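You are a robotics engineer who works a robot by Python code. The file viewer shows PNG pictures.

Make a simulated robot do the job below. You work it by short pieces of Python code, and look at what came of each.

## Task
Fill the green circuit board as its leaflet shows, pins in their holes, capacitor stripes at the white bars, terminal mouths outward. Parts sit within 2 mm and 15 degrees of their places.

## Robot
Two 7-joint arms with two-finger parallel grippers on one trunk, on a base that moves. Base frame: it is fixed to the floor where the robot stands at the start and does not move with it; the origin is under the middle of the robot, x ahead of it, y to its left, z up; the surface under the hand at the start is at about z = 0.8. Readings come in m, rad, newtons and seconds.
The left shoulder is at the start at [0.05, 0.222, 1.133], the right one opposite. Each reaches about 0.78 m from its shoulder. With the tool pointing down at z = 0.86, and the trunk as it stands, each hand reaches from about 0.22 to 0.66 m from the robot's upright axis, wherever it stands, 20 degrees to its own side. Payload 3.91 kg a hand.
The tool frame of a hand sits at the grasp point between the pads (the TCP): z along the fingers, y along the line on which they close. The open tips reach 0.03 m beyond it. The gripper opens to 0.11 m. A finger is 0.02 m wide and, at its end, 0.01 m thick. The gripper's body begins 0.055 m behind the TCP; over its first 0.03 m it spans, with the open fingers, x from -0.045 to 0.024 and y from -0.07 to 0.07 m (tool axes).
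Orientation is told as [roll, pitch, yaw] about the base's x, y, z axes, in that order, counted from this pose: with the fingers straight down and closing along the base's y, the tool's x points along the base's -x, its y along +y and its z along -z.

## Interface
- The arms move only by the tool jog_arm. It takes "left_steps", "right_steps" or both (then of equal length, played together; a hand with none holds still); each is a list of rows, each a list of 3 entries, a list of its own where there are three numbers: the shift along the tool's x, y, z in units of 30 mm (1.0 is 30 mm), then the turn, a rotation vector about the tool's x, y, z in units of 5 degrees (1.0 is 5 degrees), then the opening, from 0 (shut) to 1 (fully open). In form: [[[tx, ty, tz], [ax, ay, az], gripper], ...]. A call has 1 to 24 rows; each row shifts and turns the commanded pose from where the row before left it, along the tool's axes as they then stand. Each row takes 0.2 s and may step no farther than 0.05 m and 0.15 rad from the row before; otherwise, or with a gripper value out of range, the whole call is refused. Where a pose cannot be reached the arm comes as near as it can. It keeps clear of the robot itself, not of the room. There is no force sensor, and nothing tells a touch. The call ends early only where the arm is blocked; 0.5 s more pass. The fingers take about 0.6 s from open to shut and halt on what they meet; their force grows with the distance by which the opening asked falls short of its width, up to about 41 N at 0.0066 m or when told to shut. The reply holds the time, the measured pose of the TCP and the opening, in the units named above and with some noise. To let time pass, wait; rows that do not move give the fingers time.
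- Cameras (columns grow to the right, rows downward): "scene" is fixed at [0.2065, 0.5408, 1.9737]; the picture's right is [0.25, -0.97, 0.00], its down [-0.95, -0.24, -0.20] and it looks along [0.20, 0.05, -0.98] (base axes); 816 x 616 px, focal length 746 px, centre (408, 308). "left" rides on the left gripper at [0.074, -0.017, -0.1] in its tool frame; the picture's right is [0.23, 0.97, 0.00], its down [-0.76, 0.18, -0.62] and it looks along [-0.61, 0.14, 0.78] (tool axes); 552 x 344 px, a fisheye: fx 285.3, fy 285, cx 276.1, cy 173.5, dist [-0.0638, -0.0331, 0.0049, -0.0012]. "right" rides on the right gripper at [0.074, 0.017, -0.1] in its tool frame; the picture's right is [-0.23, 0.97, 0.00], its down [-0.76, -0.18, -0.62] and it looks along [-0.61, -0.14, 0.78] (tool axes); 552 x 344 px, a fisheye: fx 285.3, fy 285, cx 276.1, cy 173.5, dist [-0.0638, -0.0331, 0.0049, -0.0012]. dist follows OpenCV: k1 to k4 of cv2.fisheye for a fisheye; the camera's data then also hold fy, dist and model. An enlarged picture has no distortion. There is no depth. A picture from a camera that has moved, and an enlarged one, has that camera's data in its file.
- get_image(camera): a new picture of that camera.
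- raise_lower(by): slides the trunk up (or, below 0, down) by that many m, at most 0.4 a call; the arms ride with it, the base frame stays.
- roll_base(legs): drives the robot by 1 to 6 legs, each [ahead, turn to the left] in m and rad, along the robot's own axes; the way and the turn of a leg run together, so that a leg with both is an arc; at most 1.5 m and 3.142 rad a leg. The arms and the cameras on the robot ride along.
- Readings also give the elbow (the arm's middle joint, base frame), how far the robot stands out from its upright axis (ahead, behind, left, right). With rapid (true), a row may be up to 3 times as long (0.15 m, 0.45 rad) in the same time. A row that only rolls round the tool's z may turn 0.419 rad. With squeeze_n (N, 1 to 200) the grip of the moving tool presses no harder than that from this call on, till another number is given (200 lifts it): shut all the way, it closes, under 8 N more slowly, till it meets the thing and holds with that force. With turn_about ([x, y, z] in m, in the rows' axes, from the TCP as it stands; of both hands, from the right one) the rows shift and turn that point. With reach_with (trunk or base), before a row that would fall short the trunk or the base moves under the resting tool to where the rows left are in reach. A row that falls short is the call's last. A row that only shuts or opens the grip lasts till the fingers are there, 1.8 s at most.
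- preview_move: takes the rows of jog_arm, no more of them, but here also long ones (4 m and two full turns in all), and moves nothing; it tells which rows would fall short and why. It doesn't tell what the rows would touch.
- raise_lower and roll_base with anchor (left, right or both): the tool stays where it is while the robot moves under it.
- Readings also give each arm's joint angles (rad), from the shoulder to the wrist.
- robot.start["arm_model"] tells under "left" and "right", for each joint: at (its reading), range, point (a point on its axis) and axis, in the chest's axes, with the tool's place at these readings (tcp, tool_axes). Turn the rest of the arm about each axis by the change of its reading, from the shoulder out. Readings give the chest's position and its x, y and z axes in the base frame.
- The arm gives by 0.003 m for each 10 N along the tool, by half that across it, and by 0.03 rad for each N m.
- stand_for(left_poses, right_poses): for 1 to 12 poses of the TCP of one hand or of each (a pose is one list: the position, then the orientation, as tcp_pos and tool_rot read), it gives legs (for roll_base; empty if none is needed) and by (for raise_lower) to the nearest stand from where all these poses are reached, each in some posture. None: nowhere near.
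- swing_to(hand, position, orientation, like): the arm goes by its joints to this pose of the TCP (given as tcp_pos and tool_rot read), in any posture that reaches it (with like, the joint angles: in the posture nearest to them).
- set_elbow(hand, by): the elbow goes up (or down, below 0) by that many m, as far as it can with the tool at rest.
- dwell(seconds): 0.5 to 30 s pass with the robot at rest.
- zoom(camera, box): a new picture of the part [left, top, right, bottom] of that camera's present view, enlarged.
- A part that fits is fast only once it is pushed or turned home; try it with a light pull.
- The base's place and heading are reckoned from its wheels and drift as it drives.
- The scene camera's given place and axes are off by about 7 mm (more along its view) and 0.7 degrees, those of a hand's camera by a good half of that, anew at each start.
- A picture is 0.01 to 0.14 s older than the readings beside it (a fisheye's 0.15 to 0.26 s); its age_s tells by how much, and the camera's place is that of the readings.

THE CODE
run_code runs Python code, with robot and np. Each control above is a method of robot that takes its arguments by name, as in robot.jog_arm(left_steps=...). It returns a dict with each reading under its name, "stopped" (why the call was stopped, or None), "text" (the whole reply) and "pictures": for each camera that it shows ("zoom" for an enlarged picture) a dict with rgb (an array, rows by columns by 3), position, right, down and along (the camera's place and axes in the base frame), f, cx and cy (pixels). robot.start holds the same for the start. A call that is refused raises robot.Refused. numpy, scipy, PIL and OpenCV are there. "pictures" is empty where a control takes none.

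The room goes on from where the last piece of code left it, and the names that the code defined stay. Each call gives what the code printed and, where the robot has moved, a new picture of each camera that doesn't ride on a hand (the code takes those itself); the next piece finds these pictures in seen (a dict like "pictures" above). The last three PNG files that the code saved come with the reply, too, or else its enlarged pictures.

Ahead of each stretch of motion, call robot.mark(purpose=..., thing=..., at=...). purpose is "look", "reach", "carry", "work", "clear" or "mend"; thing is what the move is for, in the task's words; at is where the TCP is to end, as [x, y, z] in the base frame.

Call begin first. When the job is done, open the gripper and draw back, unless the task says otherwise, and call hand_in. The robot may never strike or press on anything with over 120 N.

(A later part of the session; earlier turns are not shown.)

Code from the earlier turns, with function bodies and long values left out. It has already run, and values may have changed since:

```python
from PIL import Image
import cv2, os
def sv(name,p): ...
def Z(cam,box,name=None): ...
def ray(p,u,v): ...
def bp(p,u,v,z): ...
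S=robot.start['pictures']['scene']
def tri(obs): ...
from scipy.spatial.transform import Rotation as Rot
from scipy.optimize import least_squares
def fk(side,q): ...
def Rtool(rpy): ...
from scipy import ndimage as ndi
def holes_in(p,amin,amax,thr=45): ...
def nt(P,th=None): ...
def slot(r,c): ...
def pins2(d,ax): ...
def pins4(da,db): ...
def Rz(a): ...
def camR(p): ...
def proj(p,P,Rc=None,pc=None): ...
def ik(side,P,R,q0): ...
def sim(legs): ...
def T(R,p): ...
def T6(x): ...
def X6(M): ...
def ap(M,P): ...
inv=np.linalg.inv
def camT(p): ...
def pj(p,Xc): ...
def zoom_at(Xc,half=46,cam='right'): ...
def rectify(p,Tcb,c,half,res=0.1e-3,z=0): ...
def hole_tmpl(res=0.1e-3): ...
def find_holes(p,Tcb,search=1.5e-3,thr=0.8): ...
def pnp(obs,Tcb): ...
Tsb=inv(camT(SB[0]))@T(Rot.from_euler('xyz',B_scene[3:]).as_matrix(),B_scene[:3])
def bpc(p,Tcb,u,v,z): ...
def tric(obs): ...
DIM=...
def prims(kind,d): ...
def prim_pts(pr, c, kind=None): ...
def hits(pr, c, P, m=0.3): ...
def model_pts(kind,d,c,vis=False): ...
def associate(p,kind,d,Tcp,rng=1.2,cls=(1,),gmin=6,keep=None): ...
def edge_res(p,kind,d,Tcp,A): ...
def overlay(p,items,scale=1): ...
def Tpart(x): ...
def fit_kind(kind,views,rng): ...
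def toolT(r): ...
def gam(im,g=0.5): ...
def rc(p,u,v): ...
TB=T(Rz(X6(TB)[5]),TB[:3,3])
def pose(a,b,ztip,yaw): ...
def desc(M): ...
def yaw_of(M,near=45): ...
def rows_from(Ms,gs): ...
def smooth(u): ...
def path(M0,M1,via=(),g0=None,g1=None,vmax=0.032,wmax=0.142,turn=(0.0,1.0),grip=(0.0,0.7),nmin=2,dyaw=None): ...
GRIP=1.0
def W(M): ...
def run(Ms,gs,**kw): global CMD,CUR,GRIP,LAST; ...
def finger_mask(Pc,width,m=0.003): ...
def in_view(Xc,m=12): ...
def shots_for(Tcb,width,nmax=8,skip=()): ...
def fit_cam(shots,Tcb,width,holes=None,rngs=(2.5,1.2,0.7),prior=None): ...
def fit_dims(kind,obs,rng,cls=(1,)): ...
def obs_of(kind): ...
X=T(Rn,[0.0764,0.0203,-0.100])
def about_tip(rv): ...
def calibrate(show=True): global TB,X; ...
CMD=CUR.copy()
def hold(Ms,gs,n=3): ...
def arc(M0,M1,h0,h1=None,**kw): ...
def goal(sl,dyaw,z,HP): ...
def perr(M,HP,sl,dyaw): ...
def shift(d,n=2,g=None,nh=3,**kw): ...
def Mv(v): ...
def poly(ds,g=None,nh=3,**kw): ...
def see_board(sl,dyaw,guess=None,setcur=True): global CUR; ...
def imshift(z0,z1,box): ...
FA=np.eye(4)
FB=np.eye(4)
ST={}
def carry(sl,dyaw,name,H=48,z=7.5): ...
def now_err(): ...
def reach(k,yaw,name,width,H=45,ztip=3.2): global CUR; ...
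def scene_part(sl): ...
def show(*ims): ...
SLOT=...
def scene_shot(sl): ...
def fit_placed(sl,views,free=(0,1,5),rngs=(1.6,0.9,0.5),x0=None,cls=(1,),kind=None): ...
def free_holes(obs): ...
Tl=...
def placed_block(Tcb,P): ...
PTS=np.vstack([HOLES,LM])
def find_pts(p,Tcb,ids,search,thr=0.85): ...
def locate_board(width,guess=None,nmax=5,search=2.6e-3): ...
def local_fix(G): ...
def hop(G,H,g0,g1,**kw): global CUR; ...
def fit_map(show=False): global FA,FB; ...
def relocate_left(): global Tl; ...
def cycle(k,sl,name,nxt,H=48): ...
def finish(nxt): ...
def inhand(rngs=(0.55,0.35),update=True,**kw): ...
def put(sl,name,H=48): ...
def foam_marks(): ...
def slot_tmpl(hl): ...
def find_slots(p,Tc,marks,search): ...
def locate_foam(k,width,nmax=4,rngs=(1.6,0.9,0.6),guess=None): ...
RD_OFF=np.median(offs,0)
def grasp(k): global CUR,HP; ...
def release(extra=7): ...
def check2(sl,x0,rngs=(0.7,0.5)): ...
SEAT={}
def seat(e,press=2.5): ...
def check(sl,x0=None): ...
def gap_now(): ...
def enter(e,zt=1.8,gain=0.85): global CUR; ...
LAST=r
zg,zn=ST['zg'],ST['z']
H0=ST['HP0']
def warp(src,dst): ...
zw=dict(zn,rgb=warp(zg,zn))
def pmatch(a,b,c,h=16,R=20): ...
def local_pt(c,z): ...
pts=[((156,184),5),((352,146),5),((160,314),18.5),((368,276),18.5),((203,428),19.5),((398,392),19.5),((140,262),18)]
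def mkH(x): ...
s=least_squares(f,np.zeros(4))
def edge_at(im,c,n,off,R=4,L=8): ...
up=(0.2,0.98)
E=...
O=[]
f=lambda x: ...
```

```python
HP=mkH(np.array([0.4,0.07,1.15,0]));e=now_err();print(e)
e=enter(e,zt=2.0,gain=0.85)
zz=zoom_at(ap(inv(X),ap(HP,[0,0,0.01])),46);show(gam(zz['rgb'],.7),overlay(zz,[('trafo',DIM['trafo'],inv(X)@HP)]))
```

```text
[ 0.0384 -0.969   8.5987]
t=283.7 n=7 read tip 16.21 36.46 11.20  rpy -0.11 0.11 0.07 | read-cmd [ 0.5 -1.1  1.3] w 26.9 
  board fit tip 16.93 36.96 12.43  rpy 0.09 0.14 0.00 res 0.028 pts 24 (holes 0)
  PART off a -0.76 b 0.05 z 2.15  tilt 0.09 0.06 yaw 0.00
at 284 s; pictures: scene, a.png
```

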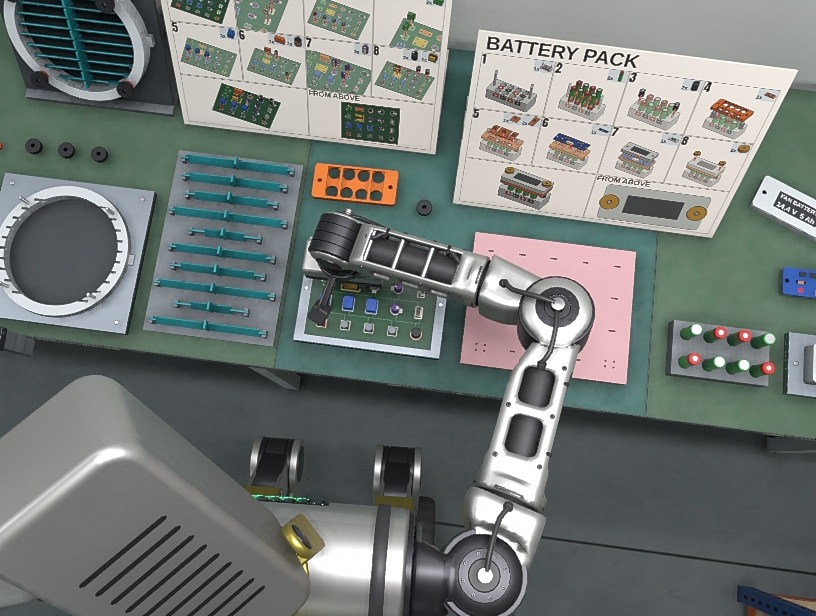

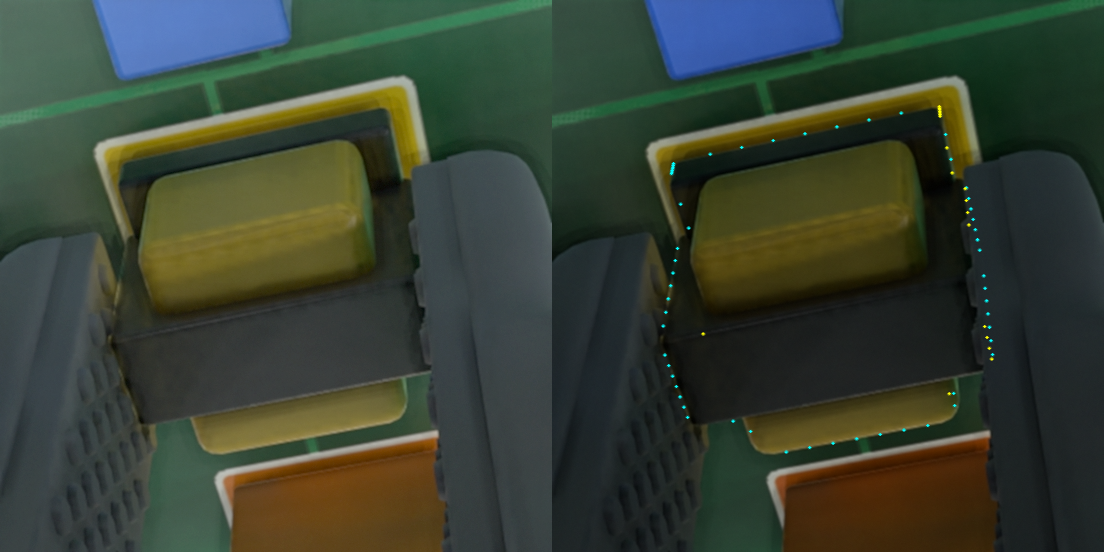

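```python
e=seat(e,press=3.0)
if abs(e[2])<1.3:
    release(6)
    G=pose(-25,-235,150,0);robot.mark(purpose='clear',thing='transformer',at=W(G))
    M0=CMD.copy();M1=inv(FA)@G@inv(FB);p0=M0[:3,3]
    up_=[T(M0[:3,:3],p0+[0,0,d]) for d in(0,0.005,0.018,0.038)]
    Ms,gs=path(up_[-1],M1,via=[p0+[0,0,0.11]],g0=GRIP,g1=0.7,vmax=0.042,grip=(0.15,0.8))
    r=run(*hold(up_[:-1]+Ms,[GRIP]*3+list(gs)))
    zb2=Z('scene',[300,235,452,355],'a.png')
```

```text
t=285.0 n=6 read tip 16.73 37.07 9.70  rpy 0.00 0.00 0.07 | read-cmd [ 0.7 -0.5  2.7] w 26.9 
  board fit tip 17.39 36.91 10.85  rpy 0.10 0.13 0.01 res 0.032 pts 25 (holes 0)
  PART off a -0.30 b 0.00 z 0.57  tilt 0.10 0.05 yaw 0.01
t=285.6 n=1 read tip 16.00 35.78 8.60  rpy -0.11 0.00 0.07 | read-cmd [ 0.  -1.8  1.6] w 33.0 
t=289.3 n=18 read tip -24.71 -236.57 150.60  rpy 0.00 -0.17 0.01 | read-cmd [-0.4 -0.9  1.9] w 76.8
at 289 s; pictures: scene, a.png
```

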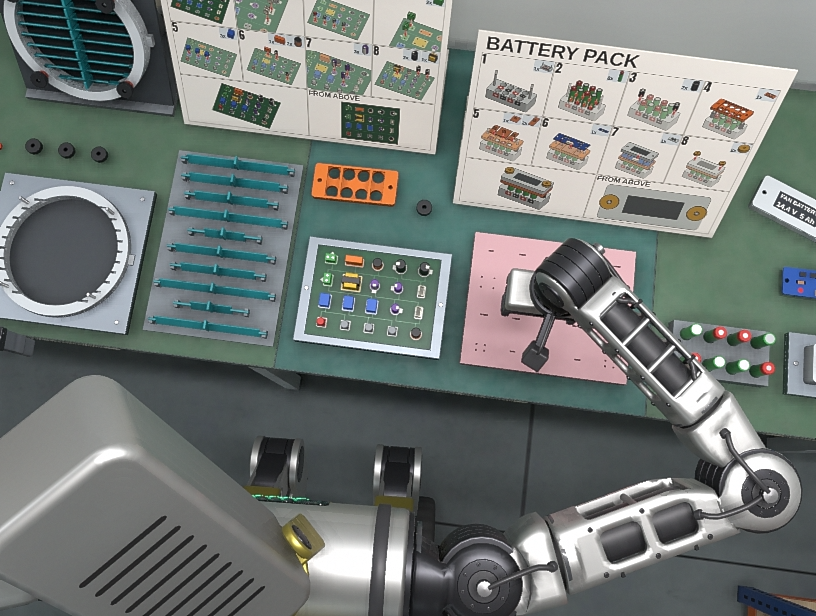

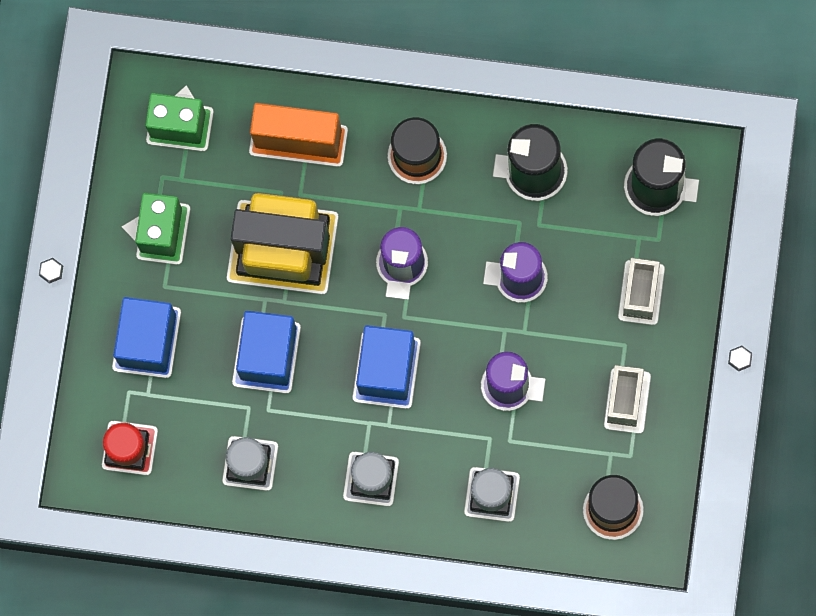

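```python
relocate_left()
CUR=inv(TB)@toolT(LAST);CUR[:3,:3]=CUR[:3,:3]@Rot.from_rotvec(RD_OFF).as_matrix();CUR[:3,3]+=[0,0.0005,0.001]
Mr,_,_=locate_board(LAST['right_width'],search=4e-3);Tr=inv(Mr@X)
ids=np.arange(50,len(PTS));zs=Z('scene',[306,243,442,346]);ob=find_pts(zs,Tsb,ids,1.5e-3);Xh=ap(Tsb,PTS[ob[:,0].astype(int)])
print('board shift in scene (mm)',len(ob),np.median((ob[:,1:3]-Xh[:,:2]/Xh[:,2:])*Xh[:,2:]*1000,0))
init={(3,0):(-.8,.6),(3,1):(-.2,.3),(3,2):(0,-.7),(3,3):(0,0),(0,0):(0,.9),(1,0):(.4,.8),(2,0):(-.2,-.3),(2,1):(.6,-.6),(2,2):(.7,-.2),(0,1):(.4,.2),(3,4):(.7,.3),(0,2):(.7,.3),(1,4):(0,.2),(2,4):(0,.8)}
tiles=[];FIN={}
for sl in sorted(SLOT):
    kd=SLOT[sl][0];a0=init.get(sl,SEAT.get(sl,(0,0)));c=[*slot(*sl)/1000,0.009]
    vs=[(scene_shot(sl),Tsb),(zoom_at(ap(Tl,c),14,'left'),Tl),(zoom_at(ap(Tr,c),22),Tr)]
    x,Pp,res=fit_placed(sl,vs,free=(0,1,2) if kd in('coil','purple','black') else (0,1,2,5),x0=[a0[0],a0[1],0,0,0,0],rngs=(0.7,0.45));FIN[sl]=(x,Pp)
    print(sl,'%-7s a %5.2f b %5.2f z %5.2f yaw %4.1f res %.2f'%(kd,x[0],x[1],x[2],x[5],res))
items=lambda Tc:[(SLOT[s][0],DIM[SLOT[s][0]],Tc@FIN[s][1]) for s in FIN]
zr_=zoom_at(ap(Tr,[0,0,0.01]),75);zl_=zoom_at(ap(Tl,[0,0,0.01]),42,'left')
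Image.fromarray(np.hstack([cv2.resize(gam(q['rgb'],.75),None,fx=1.5,fy=1.5,interpolation=cv2.INTER_CUBIC) for q in(zr_,zl_)])).save('a.png')
zt=zoom_at(ap(Tl,[*slot(1,1)/1000,0.008]),12,'left');zt2=zoom_at(ap(Tr,[*slot(1,1)/1000,0.008]),22)
Image.fromarray(np.hstack([overlay(dict(zt,rgb=gam(zt['rgb'],.7)),items(Tl)),overlay(dict(zt2,rgb=gam(zt2['rgb'],.7)),items(Tr))])).save('b.png')
d=np.abs(seen['scene']['rgb'].astype(float)-S['rgb']).max(2);Image.fromarray(np.clip(d*3,0,255).astype(np.uint8)).save('c.png')
```

```text
board fit tip -24.82 -235.45 151.19  rpy 0.34 0.09 0.17 res 0.113 pts 29 (holes 0)
board shift in scene (mm) 41 [-0.3406 -0.4771]
(0, 0) term    a  0.13 b  0.84 z -0.20 yaw -0.7 res 0.14
(0, 1) orange  a  0.64 b  0.16 z -0.84 yaw -0.2 res 0.12
(0, 2) coil    a  0.80 b  0.27 z -0.51 yaw  0.0 res 0.20
(0, 3) black   a  0.24 b  0.29 z -0.24 yaw  0.0 res 0.17
(0, 4) black   a  0.73 b -0.49 z -0.78 yaw  0.0 res 0.21
(1, 0) term    a  0.38 b  0.93 z -0.11 yaw -0.4 res 0.07
(1, 1) trafo   a  0.22 b -0.24 z  0.03 yaw  0.1 res 0.13
(1, 2) purple  a  0.10 b -0.52 z -0.18 yaw  0.0 res 0.20
(1, 3) purple  a  0.23 b -0.26 z -0.38 yaw  0.0 res 0.22
(1, 4) socket  a -0.07 b  0.18 z -0.17 yaw -1.3 res 0.26
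(2, 0) relay   a -0.27 b -0.11 z -0.12 yaw -0.9 res 0.12
(2, 1) relay   a  0.45 b -0.43 z -0.28 yaw  0.2 res 0.05
(2, 2) relay   a  0.66 b  0.14 z -0.58 yaw  0.1 res 0.08
(2, 3) purple  a  0.27 b -0.19 z -0.43 yaw  0.0 res 0.26
(2, 4) socket  a  0.83 b  1.14 z -1.31 yaw -0.5 res 0.11
(3, 0) button  a -0.61 b  0.69 z -0.10 yaw -0.3 res 0.11
(3, 1) button  a -0.38 b  0.39 z -0.19 yaw -0.1 res 0.12
(3, 2) button  a  0.05 b -0.57 z -0.17 yaw  0.3 res 0.08
(3, 3) button  a -0.19 b  0.11 z -0.16 yaw  0.2 res 0.13
(3, 4) coil    a  0.67 b  0.04 z  0.31 yaw  0.0 res 0.28
at 289 s; pictures: a.png, b.png, c.png
```

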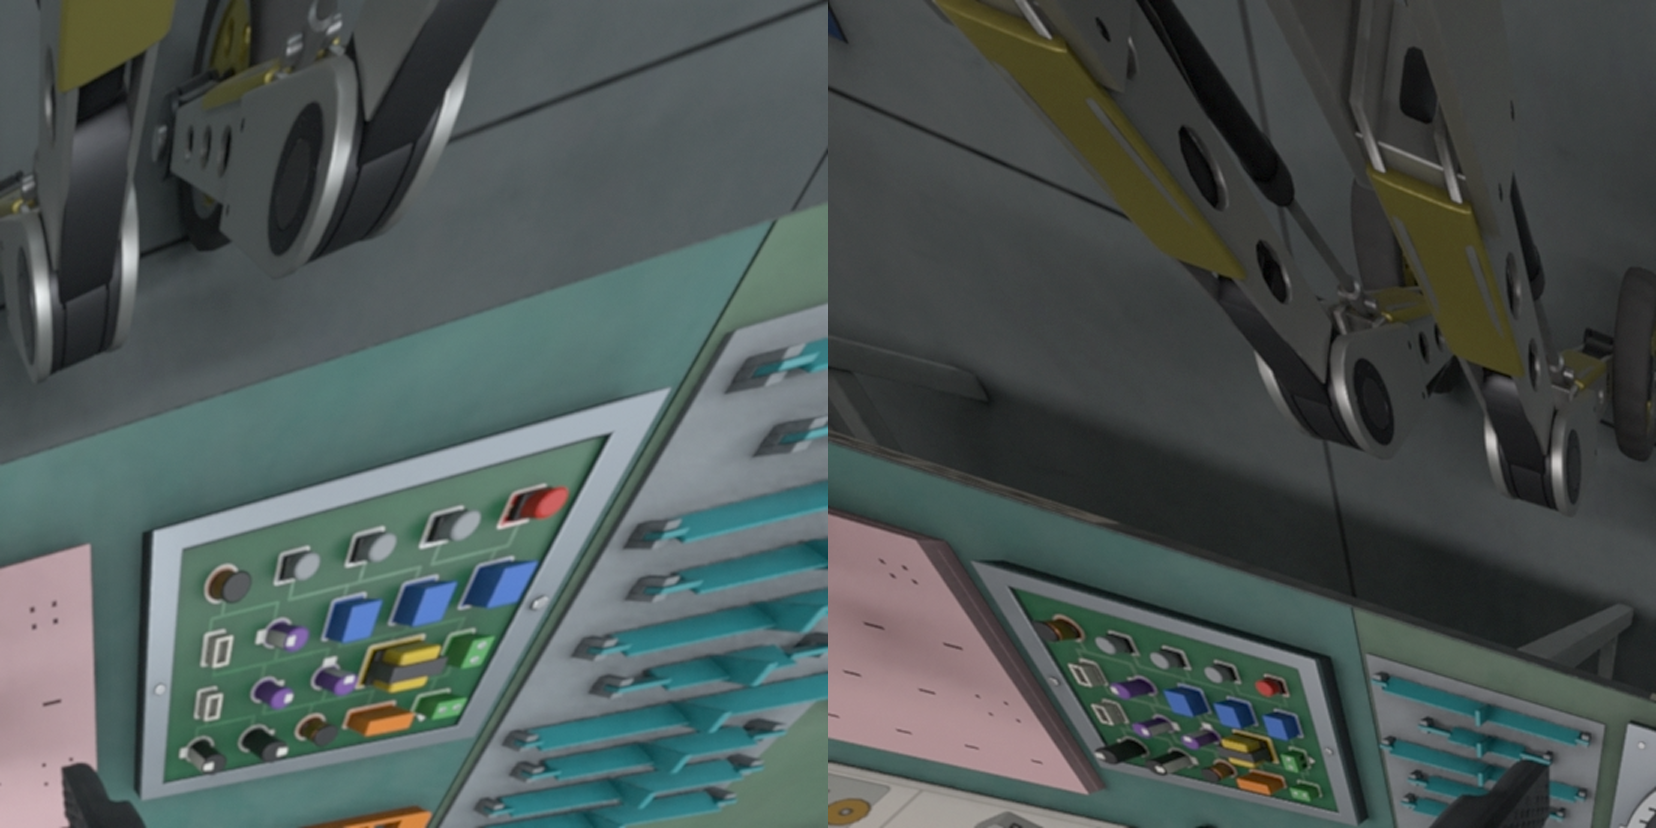

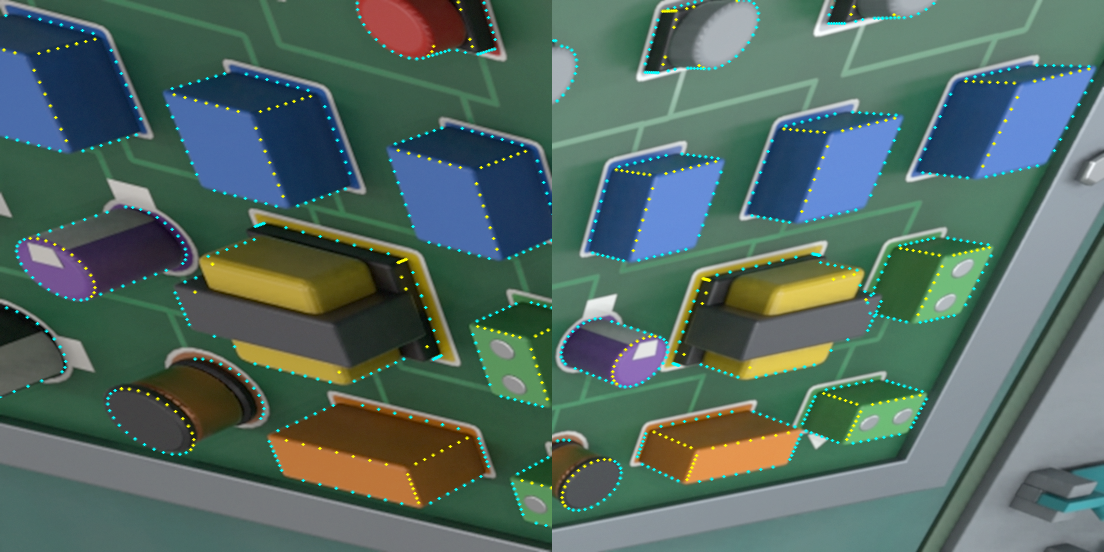

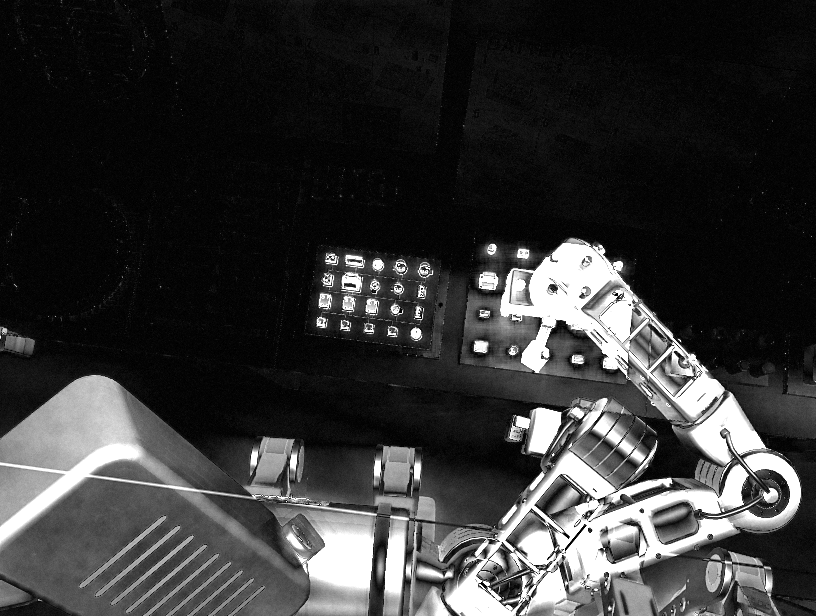

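```python
P=PTS[ob[:,0].astype(int)]
def f(x):
    Xh=ap(Tsb@T(Rz(x[2]),[x[0],x[1],0]),P);return ((Xh[:,:2]/Xh[:,2:]-ob[:,1:3])*Xh[:,2:]*1000).ravel()
s=least_squares(f,np.zeros(3),loss='soft_l1',f_scale=0.05,x_scale=[1e-3,1e-3,1e-2]);print('board moved a,b (mm), yaw (deg)',s.x[:2]*1000,np.degrees(s.x[2]),np.median(abs(s.fun)))
Ts2=Tsb@T(Rz(s.x[2]),[s.x[0],s.x[1],0]);worst=0
for sl in sorted(SLOT):
    kd=SLOT[sl][0];c=[*slot(*sl)/1000,0.009];x0=FIN[sl][0].copy();x0[2]=0;x0[:2]-=0.5*s.x[:2]*1000
    vs=[(scene_shot(sl),Ts2),(zoom_at(ap(Tl,c),14,'left'),Tl),(zoom_at(ap(Tr,c),22),Tr)]
    x,Pp,res=fit_placed(sl,vs,free=(0,1,2) if kd in('coil','purple','black') else (0,1,2,5),x0=x0,rngs=(0.6,0.45));worst=max(worst,np.hypot(*x[:2]))
    print(sl,'%-7s off %.2f z %5.2f yaw %4.1f res %.2f'%(kd,np.hypot(*x[:2]),x[2],x[5],res))
print('worst',worst)
Image.fromarray(rectify(Z('scene',[300,235,452,355]),Ts2,[0,0],0.1,0.2e-3,z=0.018)[100:900]).save('a.png')
```

```text
board moved a,b (mm), yaw (deg) [0.4402 0.4106] 0.024270253584645407 0.009784534333555792
(0, 0) term    off 0.67 z -0.33 yaw -0.5 res 0.09
(0, 1) orange  off 0.65 z -0.89 yaw -0.2 res 0.08
(0, 2) coil    off 0.52 z -0.36 yaw  0.0 res 0.10
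(0, 3) black   off 0.40 z -0.26 yaw  0.0 res 0.15
(0, 4) black   off 0.95 z -0.66 yaw  0.0 res 0.16
(1, 0) term    off 0.88 z -0.21 yaw -0.4 res 0.05
(1, 1) trafo   off 0.41 z -0.02 yaw  0.2 res 0.13
(1, 2) purple  off 0.73 z -0.23 yaw  0.0 res 0.15
(1, 3) purple  off 0.39 z -0.35 yaw  0.0 res 0.16
(1, 4) socket  off 0.15 z -0.25 yaw -1.0 res 0.12
(2, 0) relay   off 0.34 z -0.07 yaw -0.9 res 0.13
(2, 1) relay   off 0.68 z -0.20 yaw  0.1 res 0.05
(2, 2) relay   off 0.63 z -0.45 yaw  0.0 res 0.09
(2, 3) purple  off 0.43 z -0.20 yaw  0.0 res 0.10
(2, 4) socket  off 1.03 z -0.69 yaw -0.5 res 0.20
(3, 0) button  off 0.87 z -0.22 yaw -0.2 res 0.11
(3, 1) button  off 0.49 z -0.17 yaw -0.1 res 0.12
(3, 2) button  off 0.64 z -0.17 yaw  0.2 res 0.10
(3, 3) button  off 0.19 z -0.16 yaw -0.0 res 0.12
(3, 4) coil    off 0.54 z  0.39 yaw  0.0 res 0.12
worst 1.0254554265044082
at 289 s; pictures: a.png
```

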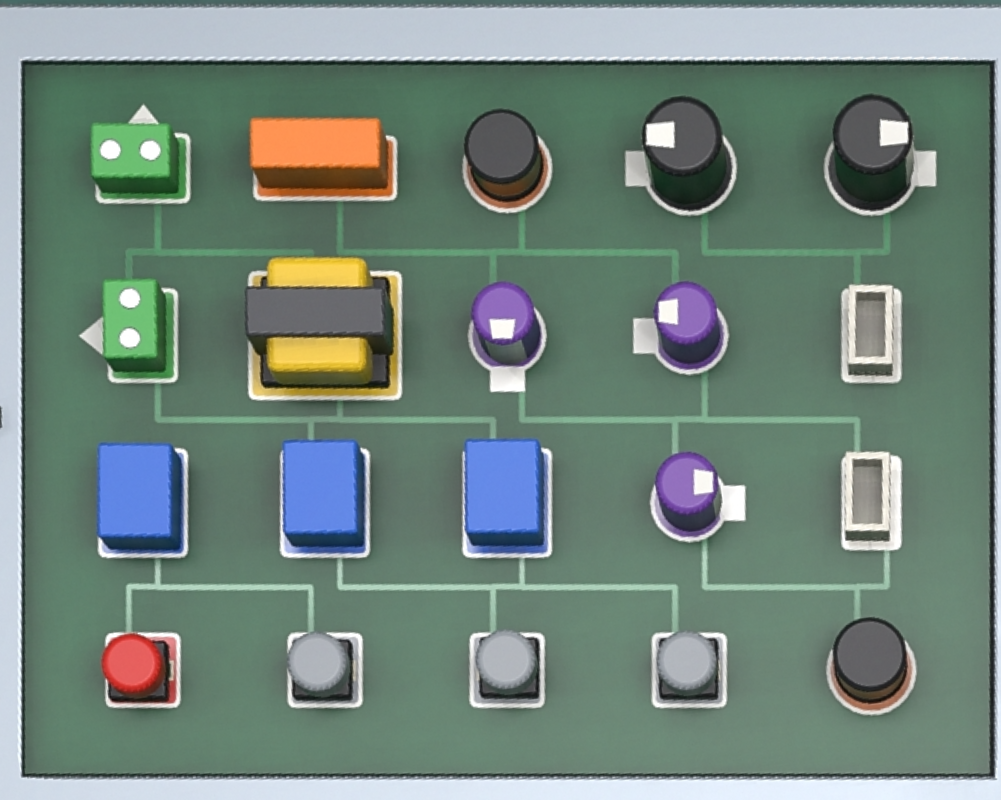

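Request:
hand_in()

```text
Handed in.
```

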